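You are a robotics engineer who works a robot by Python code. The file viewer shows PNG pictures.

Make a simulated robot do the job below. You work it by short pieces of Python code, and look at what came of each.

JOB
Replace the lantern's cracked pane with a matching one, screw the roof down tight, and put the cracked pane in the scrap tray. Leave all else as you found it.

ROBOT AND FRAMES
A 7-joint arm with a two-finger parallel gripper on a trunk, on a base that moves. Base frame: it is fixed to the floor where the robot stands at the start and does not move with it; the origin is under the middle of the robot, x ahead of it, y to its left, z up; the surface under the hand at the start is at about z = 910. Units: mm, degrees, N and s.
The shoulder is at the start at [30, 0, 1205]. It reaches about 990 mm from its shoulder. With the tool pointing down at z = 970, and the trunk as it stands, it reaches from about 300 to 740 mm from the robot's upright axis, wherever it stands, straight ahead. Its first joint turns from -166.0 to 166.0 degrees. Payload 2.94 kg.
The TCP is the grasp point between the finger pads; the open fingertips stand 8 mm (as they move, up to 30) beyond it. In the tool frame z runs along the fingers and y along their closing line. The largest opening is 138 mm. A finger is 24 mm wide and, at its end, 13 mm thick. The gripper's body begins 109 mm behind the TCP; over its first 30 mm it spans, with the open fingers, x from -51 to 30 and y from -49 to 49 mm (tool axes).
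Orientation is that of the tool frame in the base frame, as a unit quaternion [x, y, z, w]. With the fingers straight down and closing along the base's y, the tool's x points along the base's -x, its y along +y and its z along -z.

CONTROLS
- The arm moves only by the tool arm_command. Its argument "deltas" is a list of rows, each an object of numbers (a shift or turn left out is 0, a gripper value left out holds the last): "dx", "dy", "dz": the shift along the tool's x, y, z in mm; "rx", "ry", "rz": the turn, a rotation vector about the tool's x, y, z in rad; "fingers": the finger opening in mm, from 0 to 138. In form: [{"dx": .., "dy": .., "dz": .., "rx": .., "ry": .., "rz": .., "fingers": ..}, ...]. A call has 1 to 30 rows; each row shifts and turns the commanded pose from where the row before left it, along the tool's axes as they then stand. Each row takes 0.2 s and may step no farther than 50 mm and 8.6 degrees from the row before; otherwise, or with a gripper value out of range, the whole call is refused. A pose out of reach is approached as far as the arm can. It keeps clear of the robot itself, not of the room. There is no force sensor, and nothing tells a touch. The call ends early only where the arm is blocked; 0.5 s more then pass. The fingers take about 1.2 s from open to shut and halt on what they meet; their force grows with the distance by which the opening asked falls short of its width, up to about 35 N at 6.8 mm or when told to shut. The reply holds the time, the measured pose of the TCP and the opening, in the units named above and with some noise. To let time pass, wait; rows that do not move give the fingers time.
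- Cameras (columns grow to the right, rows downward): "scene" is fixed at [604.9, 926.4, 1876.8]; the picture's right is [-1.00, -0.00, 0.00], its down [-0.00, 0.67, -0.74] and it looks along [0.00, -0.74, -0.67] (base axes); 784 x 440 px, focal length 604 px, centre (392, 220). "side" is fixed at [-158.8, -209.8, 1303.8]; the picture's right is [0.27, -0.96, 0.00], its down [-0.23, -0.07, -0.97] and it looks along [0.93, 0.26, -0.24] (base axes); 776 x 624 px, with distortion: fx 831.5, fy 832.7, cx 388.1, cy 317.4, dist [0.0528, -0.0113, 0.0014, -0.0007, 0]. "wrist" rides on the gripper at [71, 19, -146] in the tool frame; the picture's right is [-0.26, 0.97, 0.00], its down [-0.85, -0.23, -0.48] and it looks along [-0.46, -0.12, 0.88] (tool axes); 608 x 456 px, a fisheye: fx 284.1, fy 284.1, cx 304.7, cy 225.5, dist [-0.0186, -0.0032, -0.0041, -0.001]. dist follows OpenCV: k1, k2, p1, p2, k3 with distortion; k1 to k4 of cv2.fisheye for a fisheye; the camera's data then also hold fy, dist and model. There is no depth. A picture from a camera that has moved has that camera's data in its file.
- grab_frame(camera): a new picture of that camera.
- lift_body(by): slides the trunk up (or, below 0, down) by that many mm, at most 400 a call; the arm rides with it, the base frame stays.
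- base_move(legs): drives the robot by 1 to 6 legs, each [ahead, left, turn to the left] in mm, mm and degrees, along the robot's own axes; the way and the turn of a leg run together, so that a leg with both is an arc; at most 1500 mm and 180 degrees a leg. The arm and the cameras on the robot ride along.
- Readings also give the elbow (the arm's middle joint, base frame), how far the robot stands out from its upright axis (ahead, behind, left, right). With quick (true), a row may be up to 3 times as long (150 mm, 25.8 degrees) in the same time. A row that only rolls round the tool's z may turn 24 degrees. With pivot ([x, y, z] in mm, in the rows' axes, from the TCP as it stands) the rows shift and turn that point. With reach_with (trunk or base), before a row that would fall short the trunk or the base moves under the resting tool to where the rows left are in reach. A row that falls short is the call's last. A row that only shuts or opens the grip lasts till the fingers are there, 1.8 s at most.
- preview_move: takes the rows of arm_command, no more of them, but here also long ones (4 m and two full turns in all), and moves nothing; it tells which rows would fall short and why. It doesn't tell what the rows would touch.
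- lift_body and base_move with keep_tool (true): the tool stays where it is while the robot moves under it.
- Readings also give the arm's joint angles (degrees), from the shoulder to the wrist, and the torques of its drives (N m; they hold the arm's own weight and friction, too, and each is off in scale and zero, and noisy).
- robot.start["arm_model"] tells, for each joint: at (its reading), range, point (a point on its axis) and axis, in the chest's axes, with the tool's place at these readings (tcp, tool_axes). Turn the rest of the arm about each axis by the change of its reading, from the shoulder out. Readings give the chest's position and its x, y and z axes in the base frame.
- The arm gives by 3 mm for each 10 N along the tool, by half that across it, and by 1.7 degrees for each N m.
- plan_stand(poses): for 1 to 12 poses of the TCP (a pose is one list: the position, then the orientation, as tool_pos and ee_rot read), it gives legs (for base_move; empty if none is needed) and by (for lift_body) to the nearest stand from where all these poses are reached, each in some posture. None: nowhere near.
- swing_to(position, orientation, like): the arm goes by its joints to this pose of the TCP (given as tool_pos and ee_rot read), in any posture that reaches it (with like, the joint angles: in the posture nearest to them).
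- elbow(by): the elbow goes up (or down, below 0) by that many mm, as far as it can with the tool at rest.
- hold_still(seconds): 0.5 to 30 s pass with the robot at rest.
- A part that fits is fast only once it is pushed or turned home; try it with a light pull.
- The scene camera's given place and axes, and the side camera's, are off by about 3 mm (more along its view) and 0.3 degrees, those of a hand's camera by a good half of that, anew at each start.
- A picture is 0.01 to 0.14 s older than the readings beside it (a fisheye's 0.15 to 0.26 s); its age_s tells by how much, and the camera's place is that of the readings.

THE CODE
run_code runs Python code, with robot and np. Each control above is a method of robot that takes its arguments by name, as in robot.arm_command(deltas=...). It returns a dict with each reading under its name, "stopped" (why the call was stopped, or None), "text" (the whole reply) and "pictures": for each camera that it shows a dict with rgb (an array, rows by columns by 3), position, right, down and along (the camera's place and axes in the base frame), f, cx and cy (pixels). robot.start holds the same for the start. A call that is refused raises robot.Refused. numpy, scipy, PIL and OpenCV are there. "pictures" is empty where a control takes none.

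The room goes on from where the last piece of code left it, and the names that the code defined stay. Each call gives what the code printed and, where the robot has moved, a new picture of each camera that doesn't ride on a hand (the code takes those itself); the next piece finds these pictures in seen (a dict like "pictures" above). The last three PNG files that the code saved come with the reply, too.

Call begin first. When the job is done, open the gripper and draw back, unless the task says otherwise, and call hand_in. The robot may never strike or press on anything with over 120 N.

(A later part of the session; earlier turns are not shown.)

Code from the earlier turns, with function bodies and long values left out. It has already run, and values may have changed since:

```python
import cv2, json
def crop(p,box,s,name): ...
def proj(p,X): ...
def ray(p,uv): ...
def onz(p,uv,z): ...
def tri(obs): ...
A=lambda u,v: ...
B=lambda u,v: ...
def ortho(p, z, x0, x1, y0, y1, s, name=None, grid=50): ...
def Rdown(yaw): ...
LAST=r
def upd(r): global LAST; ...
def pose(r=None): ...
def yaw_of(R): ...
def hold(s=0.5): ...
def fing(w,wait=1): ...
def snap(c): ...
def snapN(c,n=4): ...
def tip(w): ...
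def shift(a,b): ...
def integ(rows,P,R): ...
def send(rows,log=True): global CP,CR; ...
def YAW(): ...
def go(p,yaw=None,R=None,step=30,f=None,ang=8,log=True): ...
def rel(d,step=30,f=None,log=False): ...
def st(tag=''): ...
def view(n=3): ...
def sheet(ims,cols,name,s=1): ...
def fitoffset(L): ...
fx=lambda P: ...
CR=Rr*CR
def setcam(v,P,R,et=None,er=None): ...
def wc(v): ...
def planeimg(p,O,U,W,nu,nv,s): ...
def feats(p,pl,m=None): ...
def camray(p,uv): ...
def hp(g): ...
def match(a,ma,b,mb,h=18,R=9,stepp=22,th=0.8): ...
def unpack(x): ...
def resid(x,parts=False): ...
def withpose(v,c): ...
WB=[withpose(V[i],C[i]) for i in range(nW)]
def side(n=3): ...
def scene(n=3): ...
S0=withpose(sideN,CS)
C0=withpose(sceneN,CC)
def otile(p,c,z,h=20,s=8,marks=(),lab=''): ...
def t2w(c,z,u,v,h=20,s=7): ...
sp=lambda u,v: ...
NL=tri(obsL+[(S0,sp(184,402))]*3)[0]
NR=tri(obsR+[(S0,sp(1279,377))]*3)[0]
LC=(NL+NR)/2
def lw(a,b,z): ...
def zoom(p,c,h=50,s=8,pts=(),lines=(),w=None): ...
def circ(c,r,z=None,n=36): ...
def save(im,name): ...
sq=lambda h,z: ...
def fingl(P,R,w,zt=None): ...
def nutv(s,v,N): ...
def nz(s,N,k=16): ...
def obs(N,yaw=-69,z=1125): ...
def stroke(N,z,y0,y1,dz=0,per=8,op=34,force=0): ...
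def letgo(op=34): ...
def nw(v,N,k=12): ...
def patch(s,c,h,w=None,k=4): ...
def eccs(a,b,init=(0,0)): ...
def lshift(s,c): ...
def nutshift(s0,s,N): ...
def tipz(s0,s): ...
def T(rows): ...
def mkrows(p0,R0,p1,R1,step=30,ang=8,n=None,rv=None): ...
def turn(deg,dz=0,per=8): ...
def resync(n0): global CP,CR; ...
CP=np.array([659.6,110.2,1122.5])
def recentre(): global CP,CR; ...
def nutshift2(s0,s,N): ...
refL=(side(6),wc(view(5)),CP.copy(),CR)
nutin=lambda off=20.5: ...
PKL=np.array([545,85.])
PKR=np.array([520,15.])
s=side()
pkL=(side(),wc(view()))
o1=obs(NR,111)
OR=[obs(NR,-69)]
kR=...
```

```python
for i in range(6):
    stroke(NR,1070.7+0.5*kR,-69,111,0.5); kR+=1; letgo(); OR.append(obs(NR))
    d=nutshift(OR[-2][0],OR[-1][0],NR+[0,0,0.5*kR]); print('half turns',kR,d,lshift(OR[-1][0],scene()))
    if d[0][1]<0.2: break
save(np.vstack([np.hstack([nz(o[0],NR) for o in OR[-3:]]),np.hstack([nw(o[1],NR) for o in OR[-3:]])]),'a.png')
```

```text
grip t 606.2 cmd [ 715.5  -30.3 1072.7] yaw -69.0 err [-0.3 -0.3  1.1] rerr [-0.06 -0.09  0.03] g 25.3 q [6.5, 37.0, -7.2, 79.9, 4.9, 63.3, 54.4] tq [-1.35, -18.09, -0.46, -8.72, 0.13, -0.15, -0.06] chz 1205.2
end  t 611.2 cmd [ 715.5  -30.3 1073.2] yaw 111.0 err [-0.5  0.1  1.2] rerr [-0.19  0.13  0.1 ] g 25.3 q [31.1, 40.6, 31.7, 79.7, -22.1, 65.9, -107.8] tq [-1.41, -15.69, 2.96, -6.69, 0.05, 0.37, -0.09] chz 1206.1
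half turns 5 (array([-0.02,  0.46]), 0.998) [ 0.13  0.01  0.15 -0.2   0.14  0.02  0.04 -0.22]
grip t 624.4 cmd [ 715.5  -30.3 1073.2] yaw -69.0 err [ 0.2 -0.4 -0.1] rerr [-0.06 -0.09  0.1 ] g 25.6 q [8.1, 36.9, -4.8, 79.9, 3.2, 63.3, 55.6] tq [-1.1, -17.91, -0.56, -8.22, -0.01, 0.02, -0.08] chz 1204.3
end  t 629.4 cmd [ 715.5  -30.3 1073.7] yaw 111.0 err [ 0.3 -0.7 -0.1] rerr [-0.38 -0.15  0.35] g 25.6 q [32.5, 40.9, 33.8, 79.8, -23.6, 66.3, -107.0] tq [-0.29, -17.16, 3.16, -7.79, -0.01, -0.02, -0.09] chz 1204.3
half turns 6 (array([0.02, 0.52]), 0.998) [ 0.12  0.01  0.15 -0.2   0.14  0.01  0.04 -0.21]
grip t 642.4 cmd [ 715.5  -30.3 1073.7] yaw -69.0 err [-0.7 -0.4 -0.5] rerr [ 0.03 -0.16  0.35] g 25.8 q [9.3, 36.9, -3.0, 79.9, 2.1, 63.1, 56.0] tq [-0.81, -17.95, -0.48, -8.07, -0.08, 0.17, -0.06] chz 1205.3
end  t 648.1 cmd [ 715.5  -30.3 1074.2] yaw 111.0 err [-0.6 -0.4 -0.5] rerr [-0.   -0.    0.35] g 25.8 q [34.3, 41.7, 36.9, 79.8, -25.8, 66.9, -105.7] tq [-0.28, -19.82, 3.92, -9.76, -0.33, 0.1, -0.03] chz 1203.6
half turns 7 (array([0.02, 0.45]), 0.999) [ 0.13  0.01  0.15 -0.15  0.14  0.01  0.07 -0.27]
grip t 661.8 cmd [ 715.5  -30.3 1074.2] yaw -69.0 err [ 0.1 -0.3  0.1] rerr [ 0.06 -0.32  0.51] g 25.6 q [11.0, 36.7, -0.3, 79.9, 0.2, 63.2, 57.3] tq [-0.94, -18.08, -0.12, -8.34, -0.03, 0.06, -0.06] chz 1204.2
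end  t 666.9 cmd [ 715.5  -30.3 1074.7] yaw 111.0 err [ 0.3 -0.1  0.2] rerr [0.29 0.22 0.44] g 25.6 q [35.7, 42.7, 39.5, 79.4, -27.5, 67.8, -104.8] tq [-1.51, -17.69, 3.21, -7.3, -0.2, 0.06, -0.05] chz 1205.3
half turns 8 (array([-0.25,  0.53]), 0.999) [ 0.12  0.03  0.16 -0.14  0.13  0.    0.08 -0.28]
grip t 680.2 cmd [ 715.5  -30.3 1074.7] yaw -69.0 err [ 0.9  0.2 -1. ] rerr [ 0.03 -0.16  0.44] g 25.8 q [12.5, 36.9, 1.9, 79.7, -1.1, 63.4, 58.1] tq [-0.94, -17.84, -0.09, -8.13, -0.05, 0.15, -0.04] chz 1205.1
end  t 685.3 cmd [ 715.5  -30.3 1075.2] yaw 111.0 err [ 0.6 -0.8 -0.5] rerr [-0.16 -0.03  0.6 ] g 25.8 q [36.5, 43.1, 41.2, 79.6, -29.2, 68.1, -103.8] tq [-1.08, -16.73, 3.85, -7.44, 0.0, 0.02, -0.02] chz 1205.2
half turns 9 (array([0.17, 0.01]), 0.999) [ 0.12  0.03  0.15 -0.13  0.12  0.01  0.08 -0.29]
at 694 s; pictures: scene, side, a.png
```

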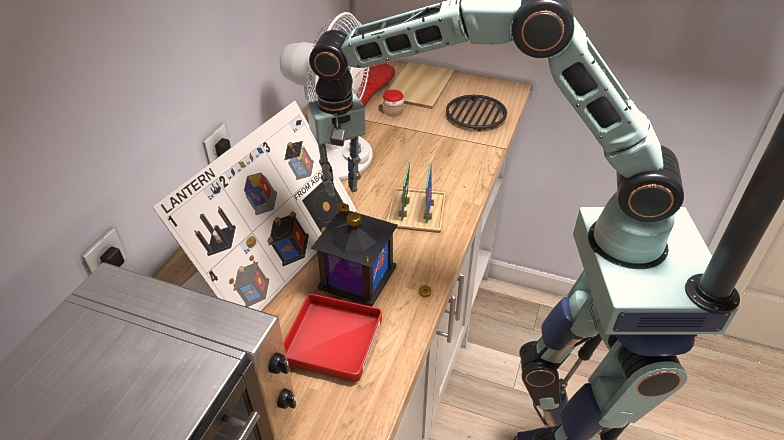

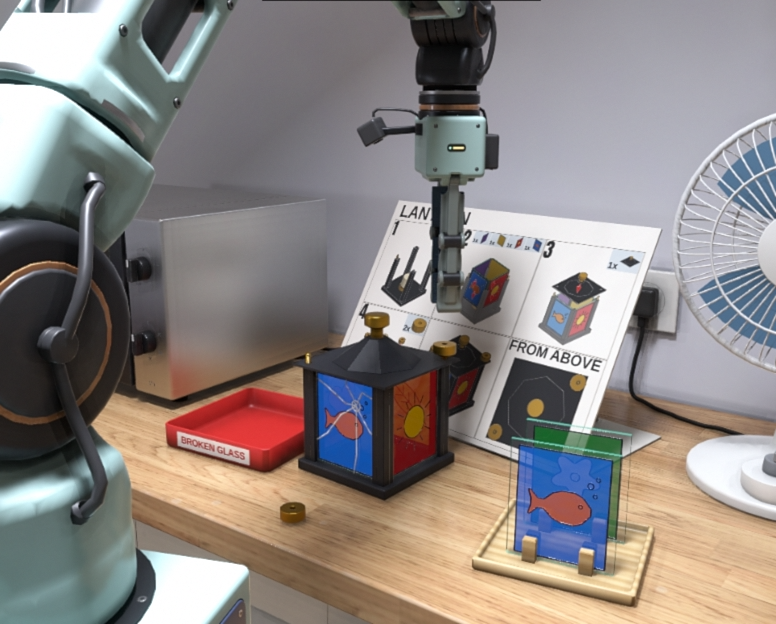

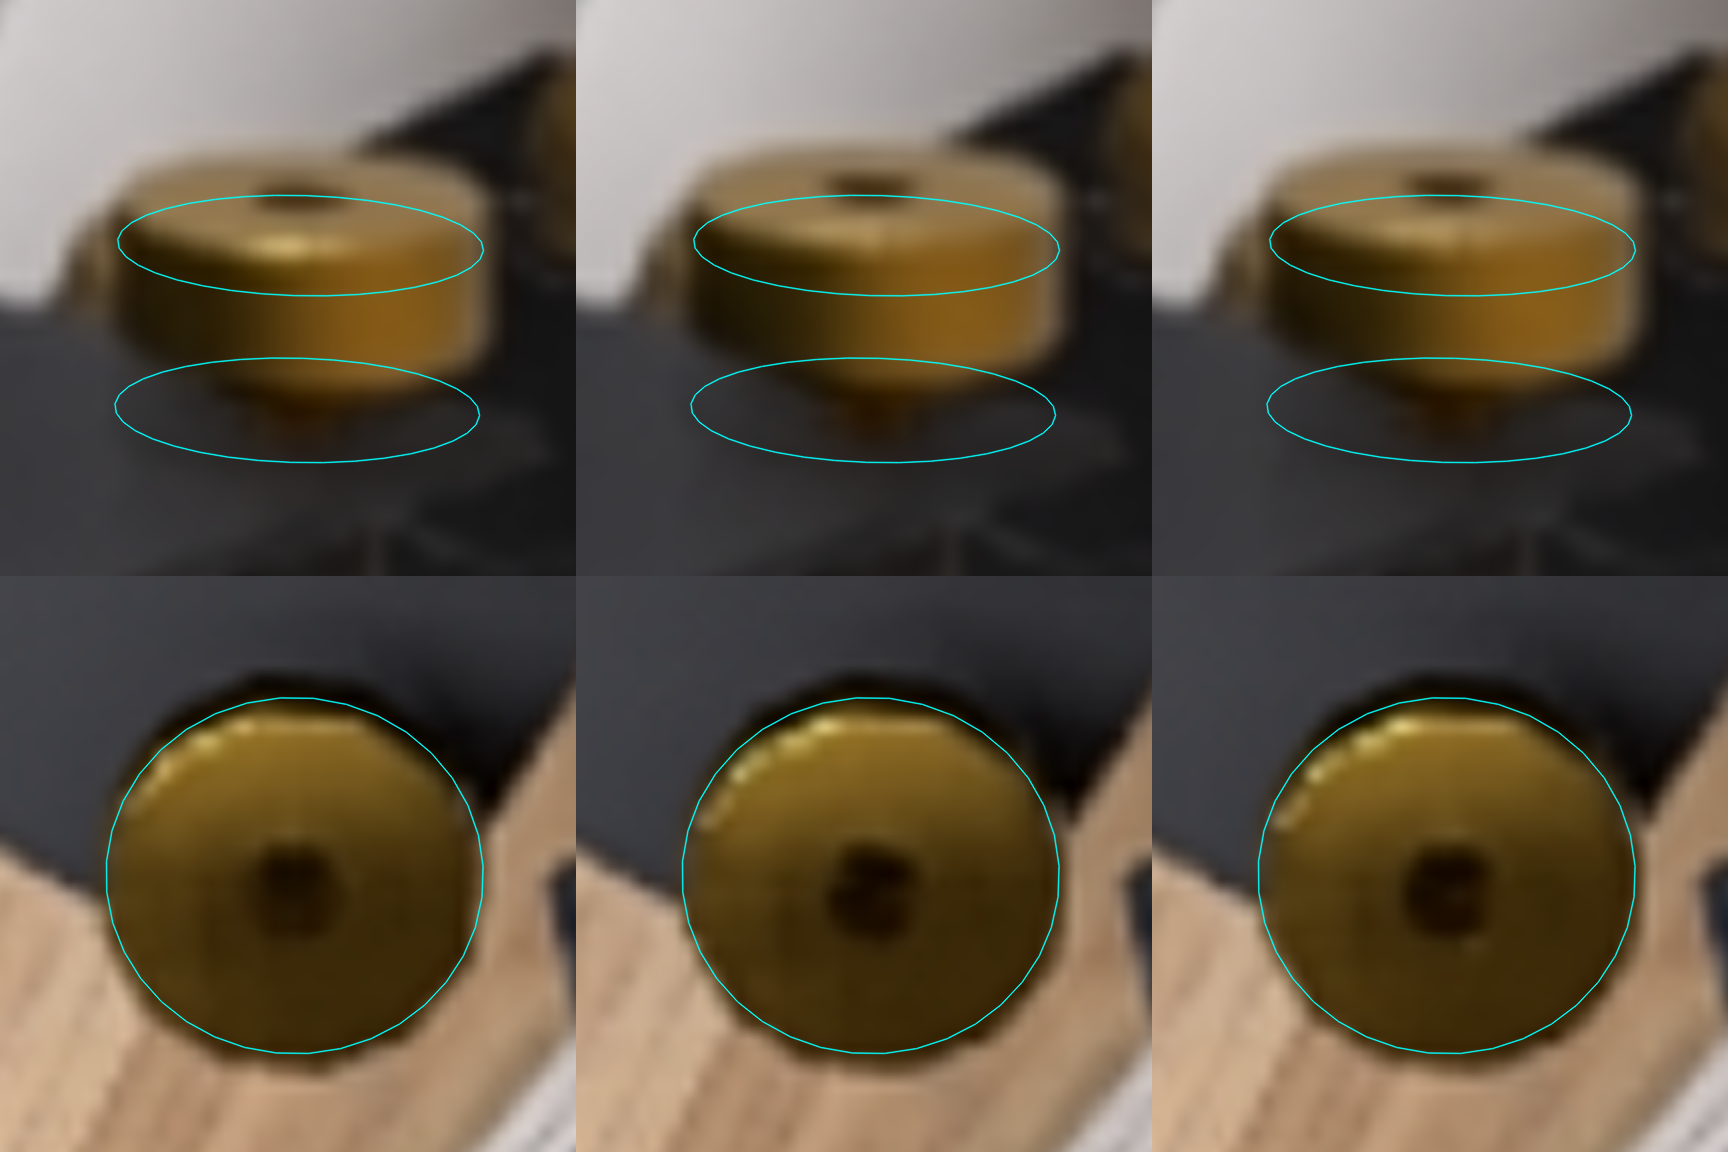

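```python
recentre(); go([NR[0],NR[1],1180],0)
stroke(NR,1074.5,-69,21,0.5)
for dz in (1,1,2):
    rel([0,0,dz]); hold(.5); st('pull')
s=side(); ls=lshift(s,scene()); print(ls)
assert np.abs(ls[:4]).max()<0.7
rel([0,0,8],step=2); rel([0,0,25],step=8); hold(.5)
refR=(side(6),wc(view(5)),CP.copy(),CR)
sheet([zoom(refR[0],NR+[0,0,12],35,11,lines=[circ(nutin(),12.7),circ(nutin(32.5),12.7),circ(NR,3),circ(NR,3,1038)]),zoom(refR[1],nutin(),35,11,lines=[circ(nutin(),12.7),circ(NR,3)])],2,'a.png')
go([CP[0],CP[1],1145]); go([*PKR,1145],0); go([*PKR,965],0,step=20); go([*PKR,947],step=4); hold(.5); st()
for z in (945,944,943,942.5):
    go([*PKR,z],log=False); hold(.5); st()
```

```text
recentre t 698.7 cmd [ 600.   60. 1220.] yaw -0.0 err [-0.3  0.1 -1.2] rerr [-0.11  0.    0.23] g 33.3 q [5.5, 10.6, 3.3, 95.1, -0.6, 74.4, -2.3] tq [-0.94, -11.36, -0.14, -8.59, -0.06, 0.13, -0.07] chz 1205.6
grip t 707.2 cmd [ 715.5  -30.3 1074.5] yaw -69.0 err [-0.9  0.1 -0.7] rerr [ 0.25 -0.04  0.1 ] g 25.7 q [2.0, 37.6, -14.4, 79.8, 9.9, 63.9, 51.0] tq [-0.89, -17.94, -1.6, -8.1, -0.03, 0.14, -0.05] chz 1205.6
end  t 710.0 cmd [ 715.5  -30.3 1075. ] yaw 21.0 err [-0.5  0.1 -0.6] rerr [-0.09 -0.13  0.09] g 25.7 q [14.3, 37.0, 4.9, 79.7, -3.4, 63.4, -30.0] tq [-0.9, -17.77, 0.31, -8.29, -0.1, 0.18, -0.06] chz 1205.6
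pull t 710.9 cmd [ 715.5  -30.3 1076. ] yaw 21.0 err [-0.3  0.2  0.1] rerr [-0.2  -0.15 -0.02] g 25.7 q [14.3, 36.9, 4.8, 79.7, -3.4, 63.6, -29.8] tq [-0.93, -18.09, 0.27, -8.21, -0.07, 0.12, -0.06] chz 1205.6
pull t 711.9 cmd [ 715.5  -30.3 1077. ] yaw 21.0 err [0.1 0.2 0.2] rerr [-0.2  -0.15 -0.02] g 25.7 q [14.3, 36.8, 4.8, 79.6, -3.4, 63.7, -29.8] tq [-0.74, -17.98, 0.27, -8.18, -0.08, 0.13, -0.07] chz 1205.6
pull t 712.9 cmd [ 715.5  -30.3 1079. ] yaw 21.0 err [-0.2  0.1 -0.9] rerr [-0.2  -0.15 -0.02] g 25.7 q [14.3, 36.7, 4.8, 79.5, -3.4, 63.9, -29.8] tq [-0.79, -17.89, 0.27, -8.29, -0.06, 0.14, -0.04] chz 1205.6
[ 0.12  0.03  0.14 -0.11  0.13  0.    0.1  -0.32]
 t 723.0 cmd [520.02  15.01 947.  ] yaw 0.0 err [-0.12 -0.41 -2.  ] rerr [-0.34 -0.    0.23] g 25.7 q [11.5, 25.2, 1.5, 128.2, -1.8, 26.6, -8.7] tq [-0.99, -12.32, -0.03, -5.14, -0.08, 0.15, -0.07] chz 1205.6
 t 724.1 cmd [520.02  15.01 945.  ] yaw 0.0 err [-0.62  0.09 -0.2 ] rerr [-0.34 -0.    0.23] g 25.7 q [11.5, 25.5, 1.5, 128.3, -1.8, 26.3, -8.7] tq [-0.84, -12.28, -0.09, -5.0, -0.06, 0.15, -0.05] chz 1205.6
 t 725.0 cmd [520.02  15.01 944.  ] yaw 0.0 err [-0.92  0.09 -0.1 ] rerr [-0.34 -0.    0.23] g 25.7 q [11.5, 25.6, 1.5, 128.3, -1.8, 26.2, -8.7] tq [-0.94, -12.27, -0.2, -5.01, -0.06, 0.13, -0.05] chz 1205.6
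 t 725.9 cmd [520.02  15.01 943.  ] yaw 0.0 err [-0.92  0.09  0.5 ] rerr [-0.23 -0.    0.23] g 25.7 q [11.5, 25.7, 1.5, 128.2, -1.8, 26.1, -8.7] tq [-0.96, -11.62, -0.25, -4.58, -0.07, 0.13, -0.06] chz 1205.6
 t 726.7 cmd [520.02  15.01 942.5 ] yaw 0.0 err [-0.92  0.09  1.  ] rerr [-0.23 -0.    0.23] g 25.7 q [11.5, 25.7, 1.5, 128.2, -1.8, 26.1, -8.7] tq [-0.89, -11.13, -0.13, -4.54, -0.07, 0.12, -0.07] chz 1205.6
at 727 s; pictures: scene, side, a.png
```

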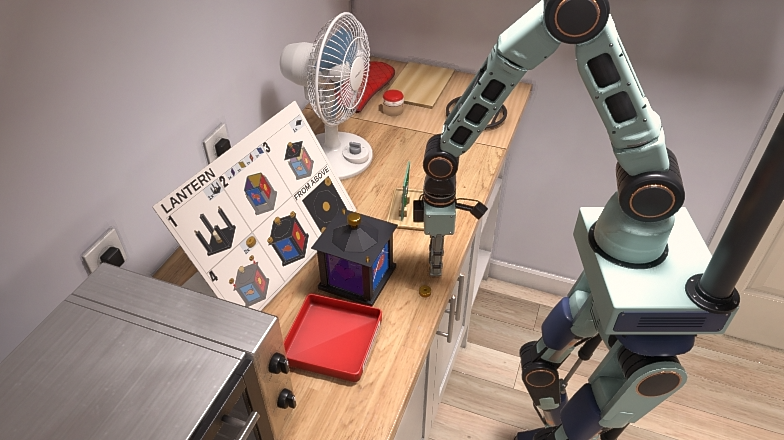

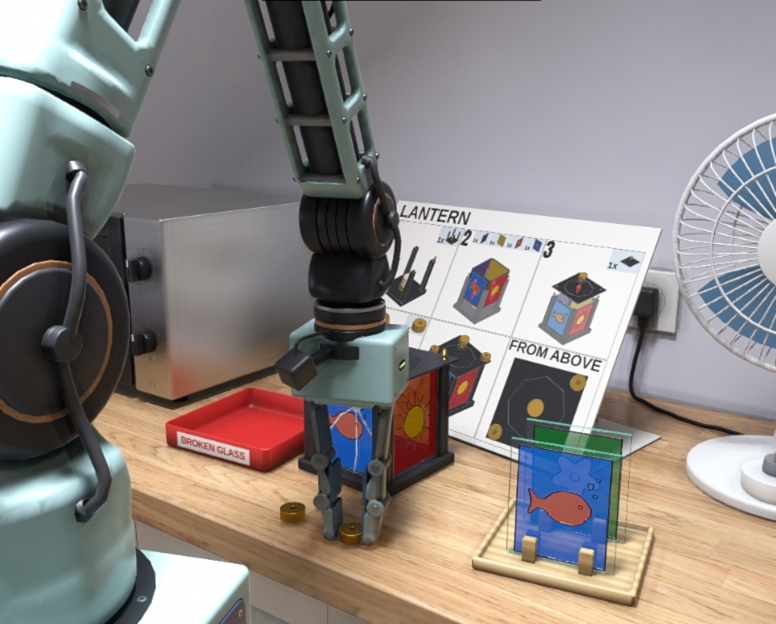

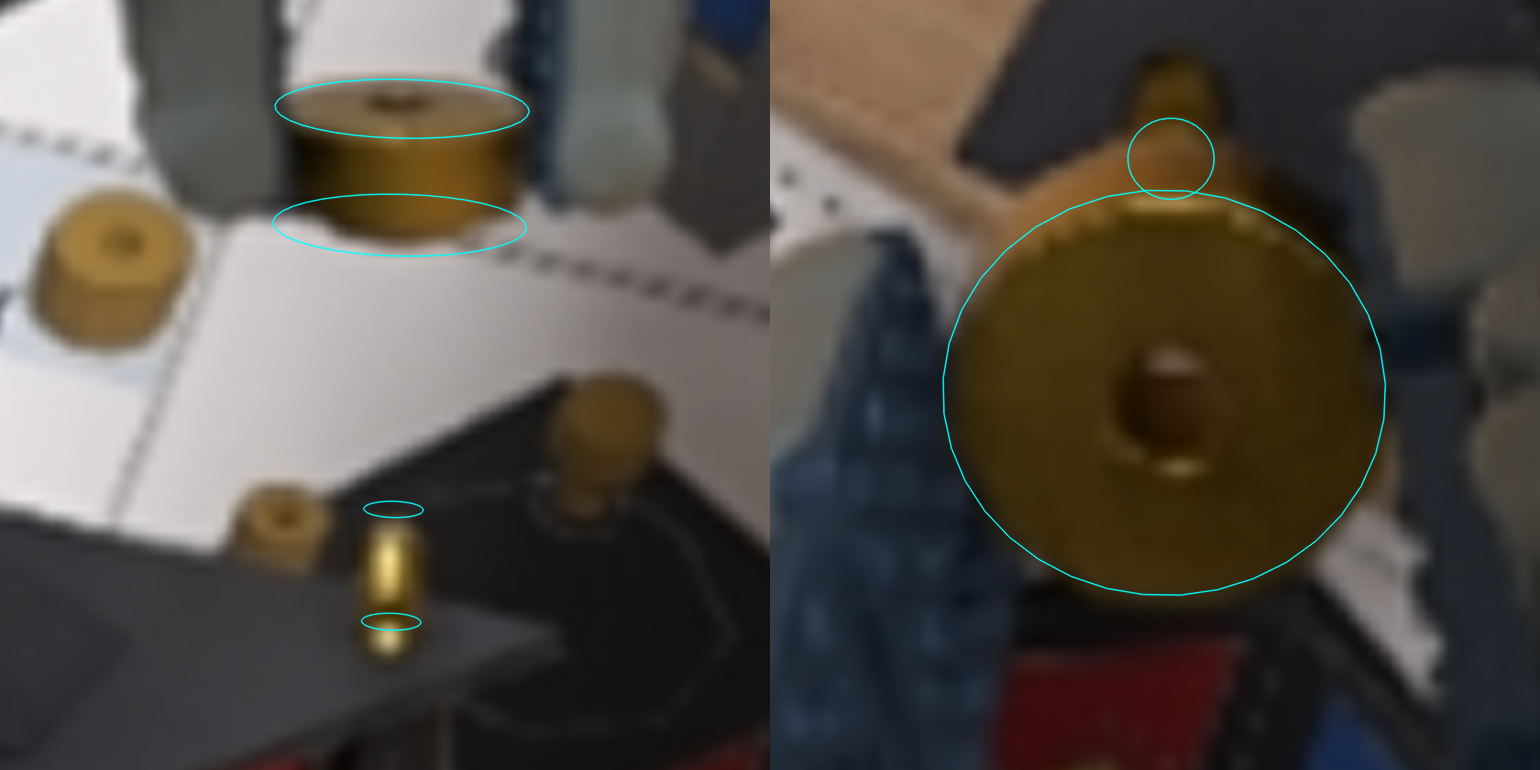

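```python
go([*PKR,943.2],log=False); fing(36,2); rel([0,0,20],step=5); hold(.5); pkR=(side(),wc(view()))
go([*PKR,1140]); recentre()
RV=[]
for y in (-69,111,21):
    go([LC[0],LC[1],1150],y,f=42); RV.append(wc(view(5)))
sR=side(6)
KN=np.array([LC[0],LC[1],1088])
sheet([otile(v,LC,1088,20,9,marks=(13.5,)) for v in RV]+[otile(RV[2],NL,1036,20,9,marks=(3,)),otile(RV[2],NR,1036,20,9,marks=(3,)),otile(RV[0],NL,1036,20,9,marks=(3,))],3,'a.png')
save(zoom(RV[2],lw(0,0,1040),110,4,w=140,lines=[sq(65,1036)]),'b.png')
print('fan',tri([(S0,(676,228)),(C0,(330,125))]))
sheet([ortho(WB[10],911,300,800,-650,-50,1.5,None,50),ortho(WB[11],911,300,800,-650,-50,1.5,None,50)],2,'c.png')
```

```text
recentre t 735.1 cmd [ 600.   60. 1220.] yaw -0.0 err [ 1.3  0.3 -0.8] rerr [-0.11  0.   -0.11] g 36.7 q [3.2, 10.6, 0.7, 94.8, -0.3, 74.6, -2.4] tq [-0.82, -11.66, -0.22, -8.43, -0.05, 0.13, -0.02] chz 1204.3
fan (array([ 757.58, -259.35, 1175.  ]), array([ -6.3,  10.3,  -2.6, -26.2]))
at 747 s; pictures: scene, side, a.png, b.png, c.png
```

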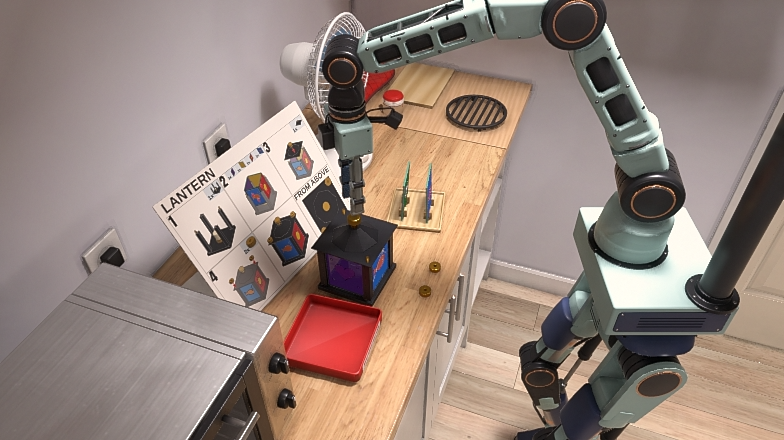

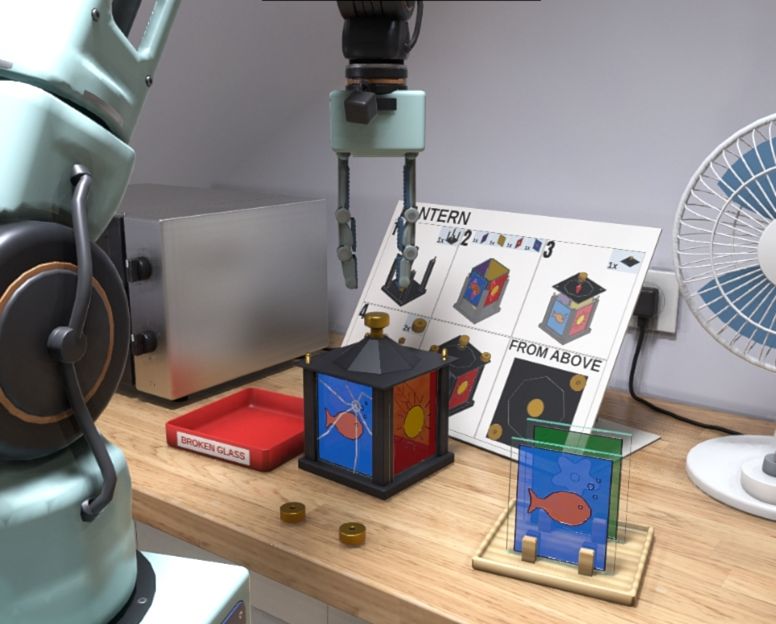

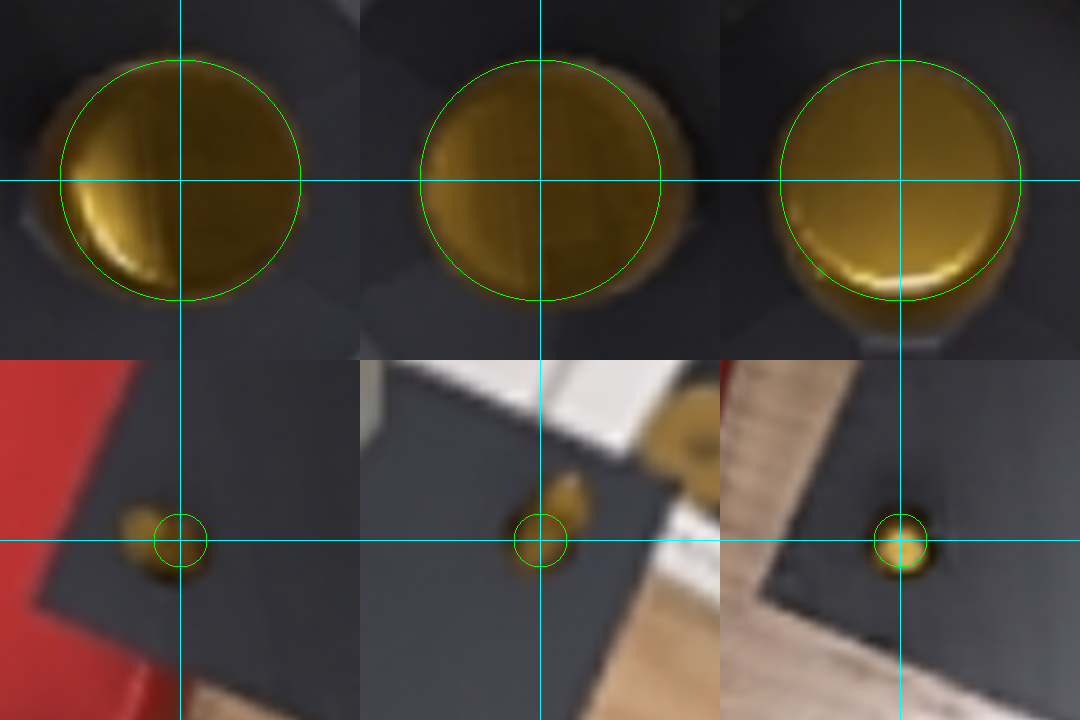

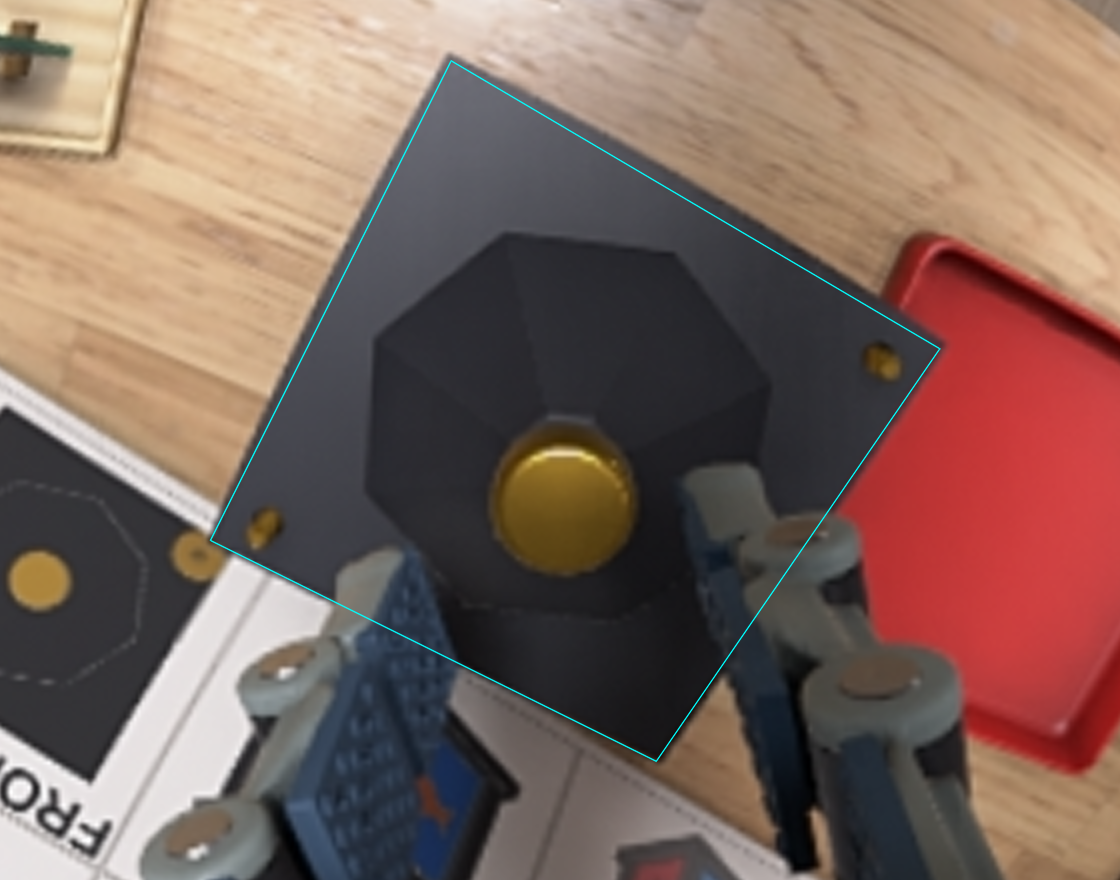

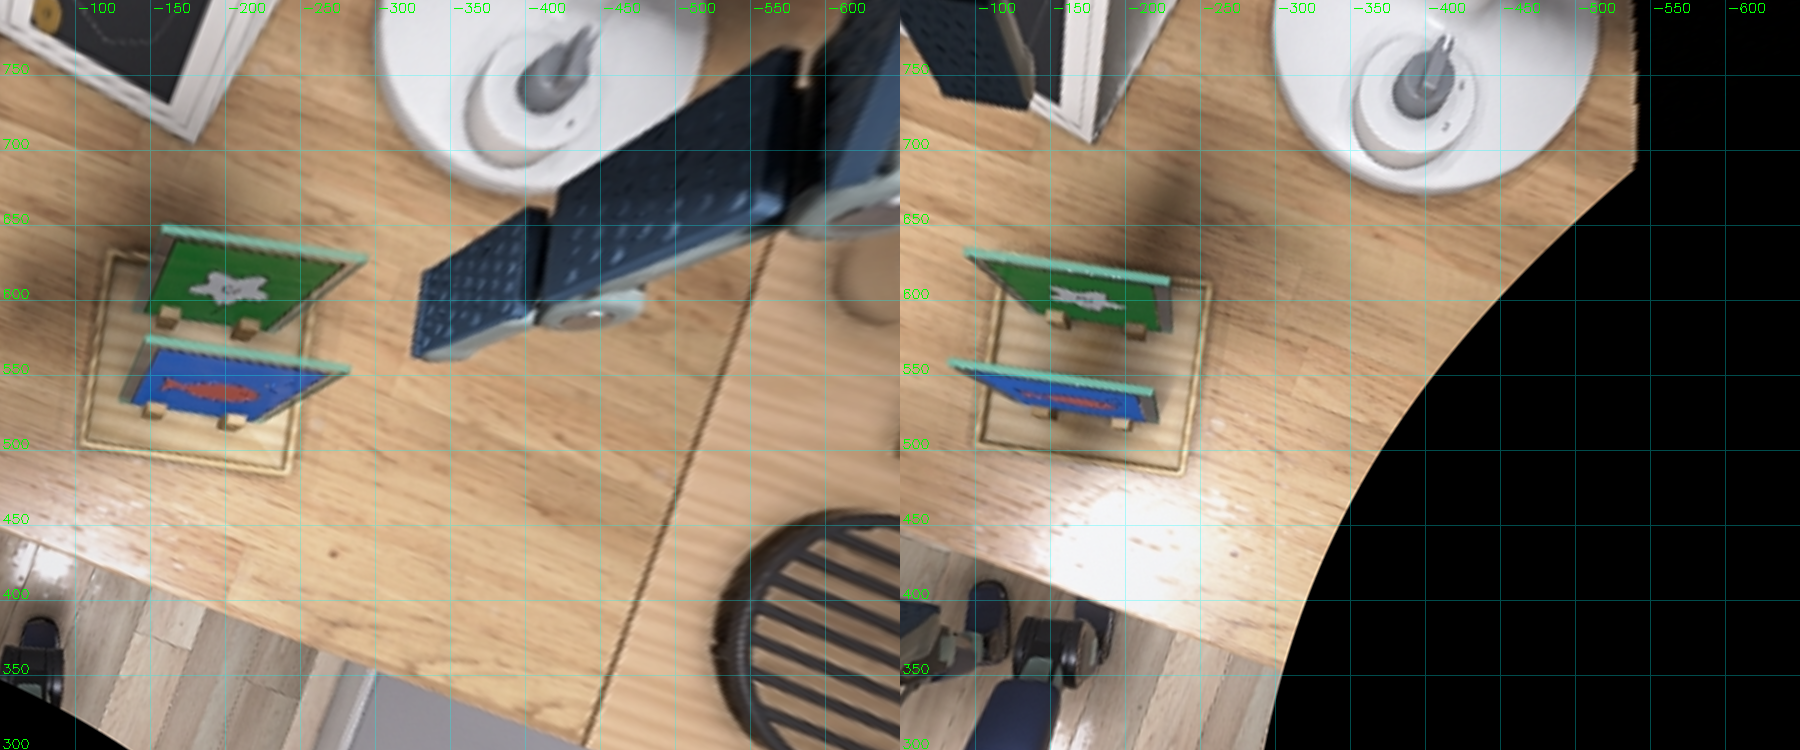

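```python
go([LC[0],LC[1],1110],21,step=10); go([LC[0],LC[1],1101],21,step=3); hold(.5); st()
fing(30,0); fing(0,2); st('knob')
rf0=(side(6),wc(view(5)))
for dz in (2,2,3,4,5):
    rel([0,0,dz],step=1); hold(.5); st('lift'); 
print(lshift(side(),scene()))
rf1=(side(6),wc(view(5)))
rel([0,0,20],step=4); hold(.5)
rf2=(side(6),wc(view(5)))
save(np.vstack([zoom(q[0],lw(0,0,1055),50,6,w=100) for q in (rf1,rf2)]),'a.png')
def inhand(v): return cv2.resize(v['rgb'][40:340,140:470],None,fx=2.6,fy=2.6,interpolation=cv2.INTER_CUBIC)
sheet([inhand(q[1]) for q in (rf0,rf2)],2,'b.png')
```

```text
t 750.1 cmd [ 688.11   40.23 1101.  ] yaw 21.0 err [-0.81 -0.43 -0.1 ] rerr [ 0.13 -0.09 -0.15] g 42.7 q [8.9, 29.6, 6.3, 87.5, -3.5, 63.0, -22.8] tq [-0.94, -16.37, 0.36, -8.22, -0.08, 0.16, -0.07] chz 1204.3
knob t 751.9 cmd [ 688.11   40.23 1101.  ] yaw 21.0 err [-0.71 -0.43 -0.1 ] rerr [ 0.13 -0.09 -0.15] g 27.5 q [8.9, 29.6, 6.3, 87.5, -3.5, 63.0, -22.8] tq [-0.94, -16.42, 0.22, -7.87, -0.12, 0.02, 0.0] chz 1204.3
lift t 753.5 cmd [ 688.11   40.23 1103.  ] yaw 21.0 err [ 0.49 -0.13 -0.8 ] rerr [ 0.13 -0.09 -0.15] g 27.5 q [8.9, 29.5, 6.3, 87.4, -3.5, 63.2, -22.8] tq [-0.89, -17.45, 0.38, -8.85, -0.05, 0.12, -0.06] chz 1204.3
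lift t 754.7 cmd [ 688.11   40.23 1105.  ] yaw 21.0 err [-0.31 -1.13 -1.3 ] rerr [ 0.13 -0.09 -0.15] g 27.5 q [8.9, 29.5, 6.3, 87.1, -3.4, 63.5, -22.8] tq [-0.93, -17.51, 0.13, -8.84, -0.07, 0.12, -0.05] chz 1204.3
lift t 756.3 cmd [ 688.11   40.23 1108.  ] yaw 21.0 err [-0.01 -0.63  0.6 ] rerr [ 0.13 -0.09 -0.15] g 27.5 q [8.9, 29.2, 6.3, 86.9, -3.4, 64.0, -22.8] tq [-0.91, -17.24, 0.47, -8.96, -0.06, 0.13, -0.05] chz 1204.3
lift t 757.8 cmd [ 688.11   40.23 1112.  ] yaw 21.0 err [ 0.99  1.17 -1.2 ] rerr [ 0.13 -0.09 -0.15] g 27.5 q [8.9, 29.1, 6.3, 86.5, -3.4, 64.6, -22.8] tq [-0.87, -17.33, 0.28, -9.17, -0.06, 0.14, -0.05] chz 1204.3
lift t 759.6 cmd [ 688.11   40.23 1117.  ] yaw 21.0 err [0.19 0.37 0.4 ] rerr [ 0.13 -0.09 -0.15] g 27.5 q [8.9, 28.7, 6.3, 86.1, -3.3, 65.3, -22.8] tq [-0.93, -17.35, 0.38, -8.95, -0.06, 0.12, -0.04] chz 1204.3
[ 0.14  0.01  0.17 -0.31  0.21  0.02 -0.4   0.63]
at 763 s; pictures: scene, side, a.png, b.png
```

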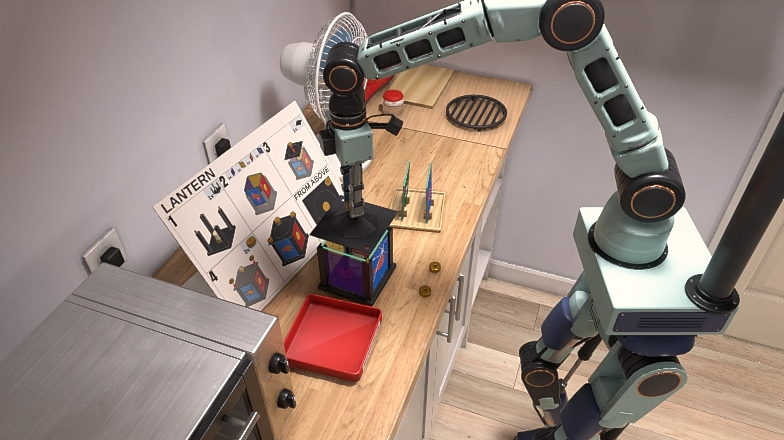

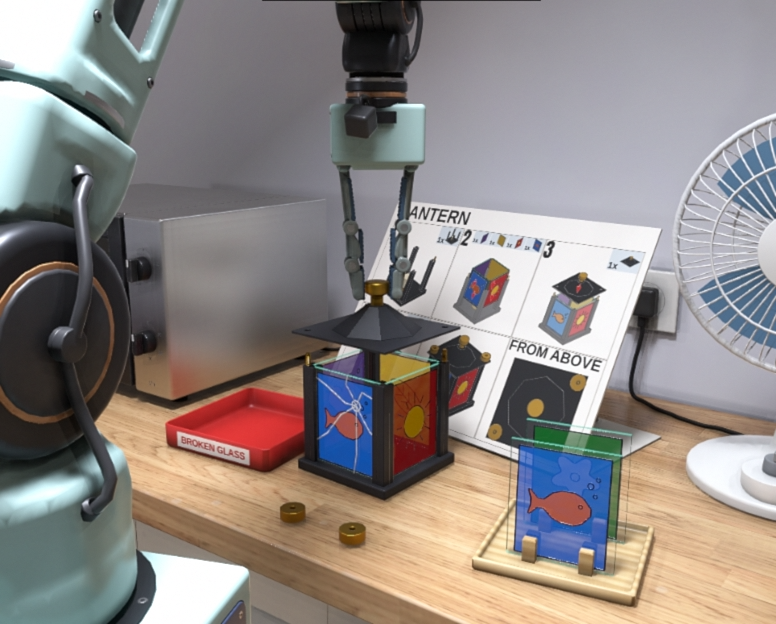

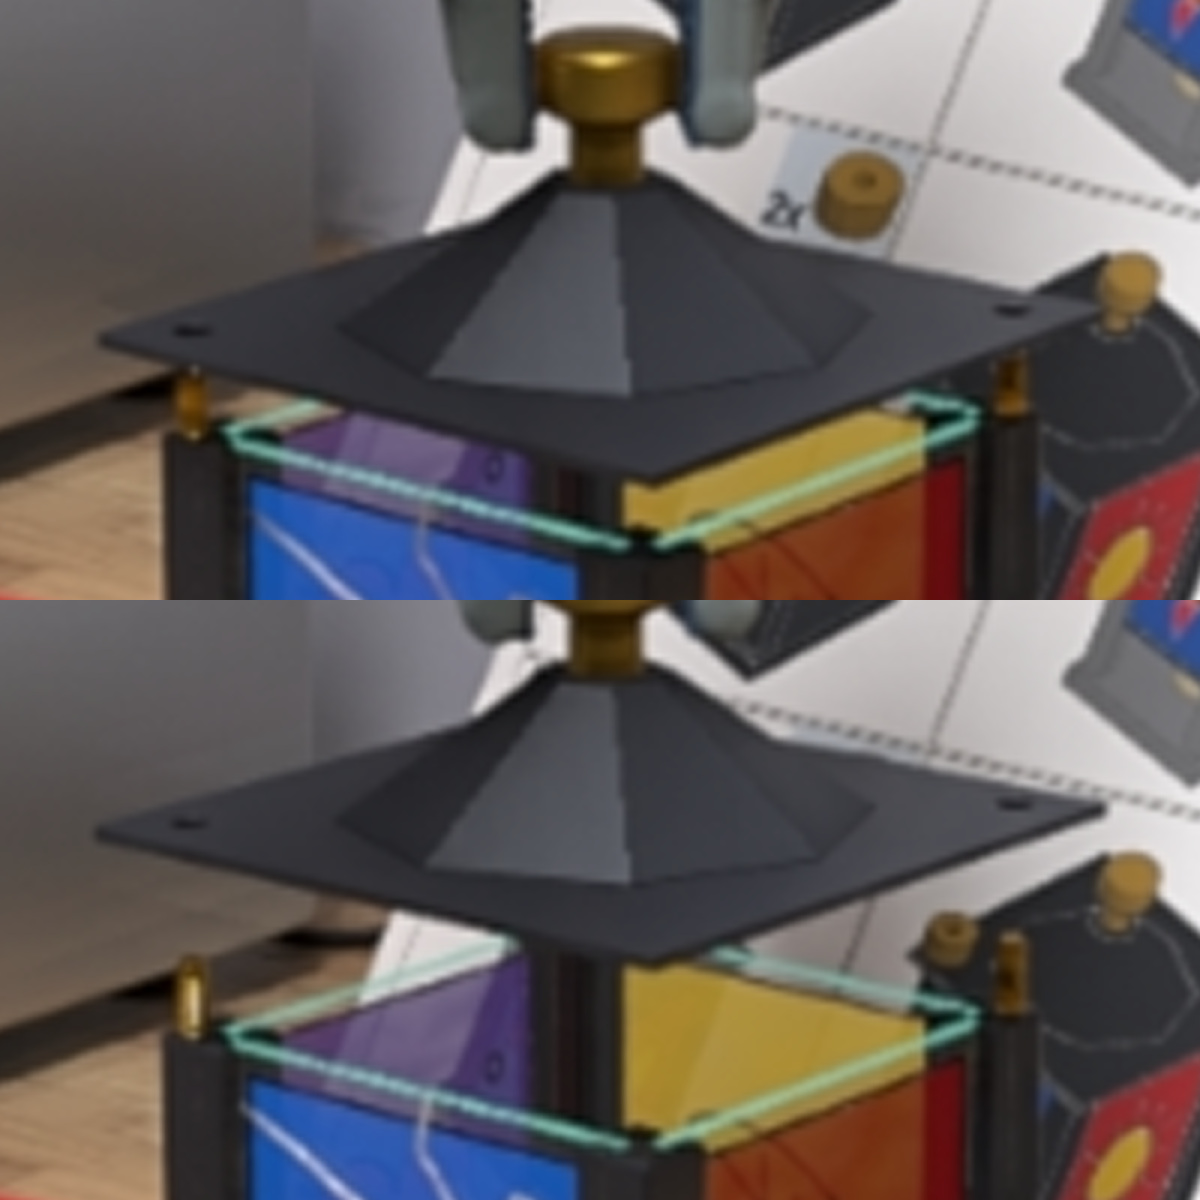

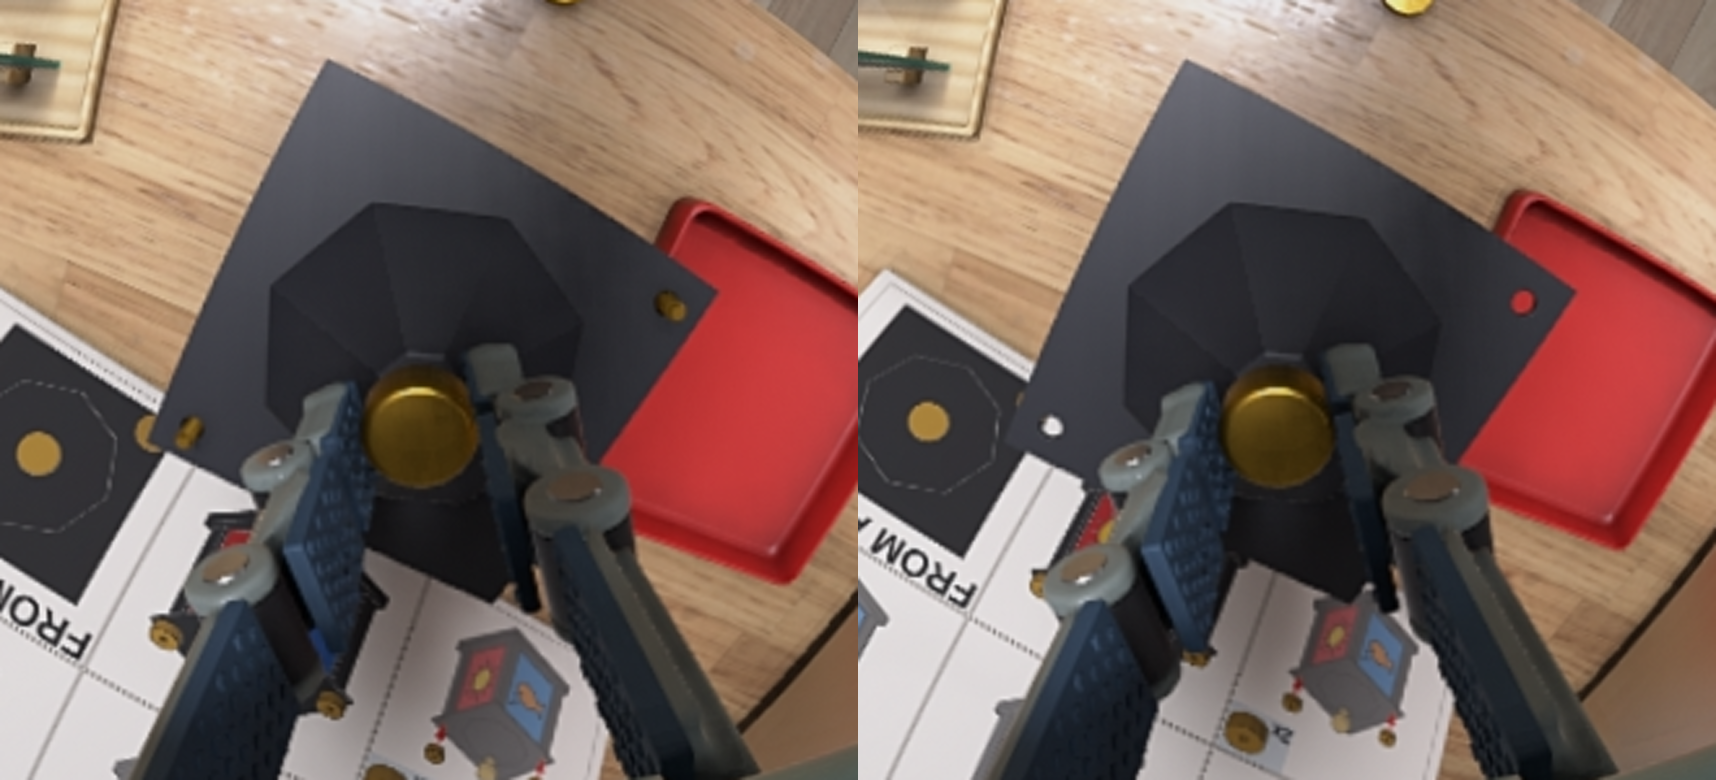

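```python
PKF=np.array([465,-360.])
go([LC[0],LC[1],1165],step=10); go([560,-60,1165],step=15); go([*PKF,1165],step=15); hold(.5); st()
v=wc(view()); save(v['rgb'],'a.png')
go([*PKF,1000],step=15); go([*PKF,984],step=4); hold(.5); st()
t0=LAST['joint torques'][1]
for z in np.arange(982,974,-1.0):
    go([*PKF,z],log=False); hold(.5); st()
    if LAST['joint torques'][1]-t0>1.3: break
```

```text
t 771.4 cmd [ 465.01 -359.99 1165.  ] yaw 21.0 err [-0.01 -1.11 -0.4 ] rerr [ 0.07  0.25 -0.02] g 27.5 q [48.3, 27.6, -9.3, 79.9, 4.3, 73.0, -78.8] tq [-0.88, -17.16, -1.06, -9.33, -0.08, 0.18, -0.05] chz 1204.3
 t 776.3 cmd [ 465.01 -359.99  984.  ] yaw 21.0 err [0.59 0.09 0.  ] rerr [ 0.07  0.25 -0.02] g 27.5 q [49.3, 39.5, -7.6, 92.1, 6.2, 49.0, -80.2] tq [-0.8, -18.91, -1.11, -7.86, -0.07, 0.17, -0.07] chz 1204.3
 t 777.5 cmd [ 465.01 -359.99  982.  ] yaw 21.0 err [-1.51 -0.11  0.2 ] rerr [ 0.07  0.25 -0.02] g 27.5 q [49.4, 39.6, -7.5, 92.2, 6.2, 48.7, -80.3] tq [-0.89, -18.77, -1.13, -7.92, -0.08, 0.12, -0.07] chz 1204.3
 t 778.3 cmd [ 465.01 -359.99  981.  ] yaw 21.0 err [ 0.49 -0.61  0.4 ] rerr [ 0.07  0.25 -0.02] g 27.5 q [49.5, 39.7, -7.5, 92.2, 6.2, 48.6, -80.3] tq [-0.98, -18.89, -1.14, -7.88, -0.09, 0.16, -0.05] chz 1204.3
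 t 779.3 cmd [ 465.01 -359.99  980.  ] yaw 21.0 err [ 0.29 -0.81 -0.3 ] rerr [ 0.07  0.25 -0.02] g 27.5 q [49.5, 39.8, -7.5, 92.1, 6.2, 48.6, -80.3] tq [-0.98, -18.85, -1.0, -7.79, -0.09, 0.14, -0.04] chz 1204.3
 t 780.3 cmd [ 465.01 -359.99  979.  ] yaw 21.0 err [-1.01 -0.61  0.5 ] rerr [ 0.07  0.25 -0.02] g 27.5 q [49.5, 40.0, -7.5, 92.1, 6.2, 48.5, -80.3] tq [-0.87, -18.86, -1.08, -7.85, -0.08, 0.17, -0.05] chz 1204.3
 t 781.4 cmd [ 465.01 -359.99  978.  ] yaw 21.0 err [-0.31 -0.21 -0.2 ] rerr [ 0.07  0.25 -0.02] g 27.5 q [49.5, 40.1, -7.5, 92.1, 6.2, 48.3, -80.3] tq [-0.96, -18.95, -1.09, -7.68, -0.08, 0.17, -0.05] chz 1204.3
 t 782.3 cmd [ 465.01 -359.99  977.  ] yaw 21.0 err [-0.31 -0.91 -0.4 ] rerr [-0.02  0.11 -0.02] g 27.5 q [49.5, 40.1, -7.4, 92.2, 6.3, 48.1, -80.4] tq [-1.03, -18.24, -1.16, -7.47, -0.06, 0.23, -0.08] chz 1204.3
 t 783.3 cmd [ 465.01 -359.99  976.  ] yaw 21.0 err [-0.61  0.29  0.  ] rerr [-0.02  0.11 -0.02] g 27.5 q [49.4, 40.1, -7.5, 92.4, 6.2, 48.0, -80.2] tq [-1.2, -17.55, -0.87, -7.21, -0.04, 0.14, -0.08] chz 1204.3
at 783 s; pictures: scene, side, a.png
```

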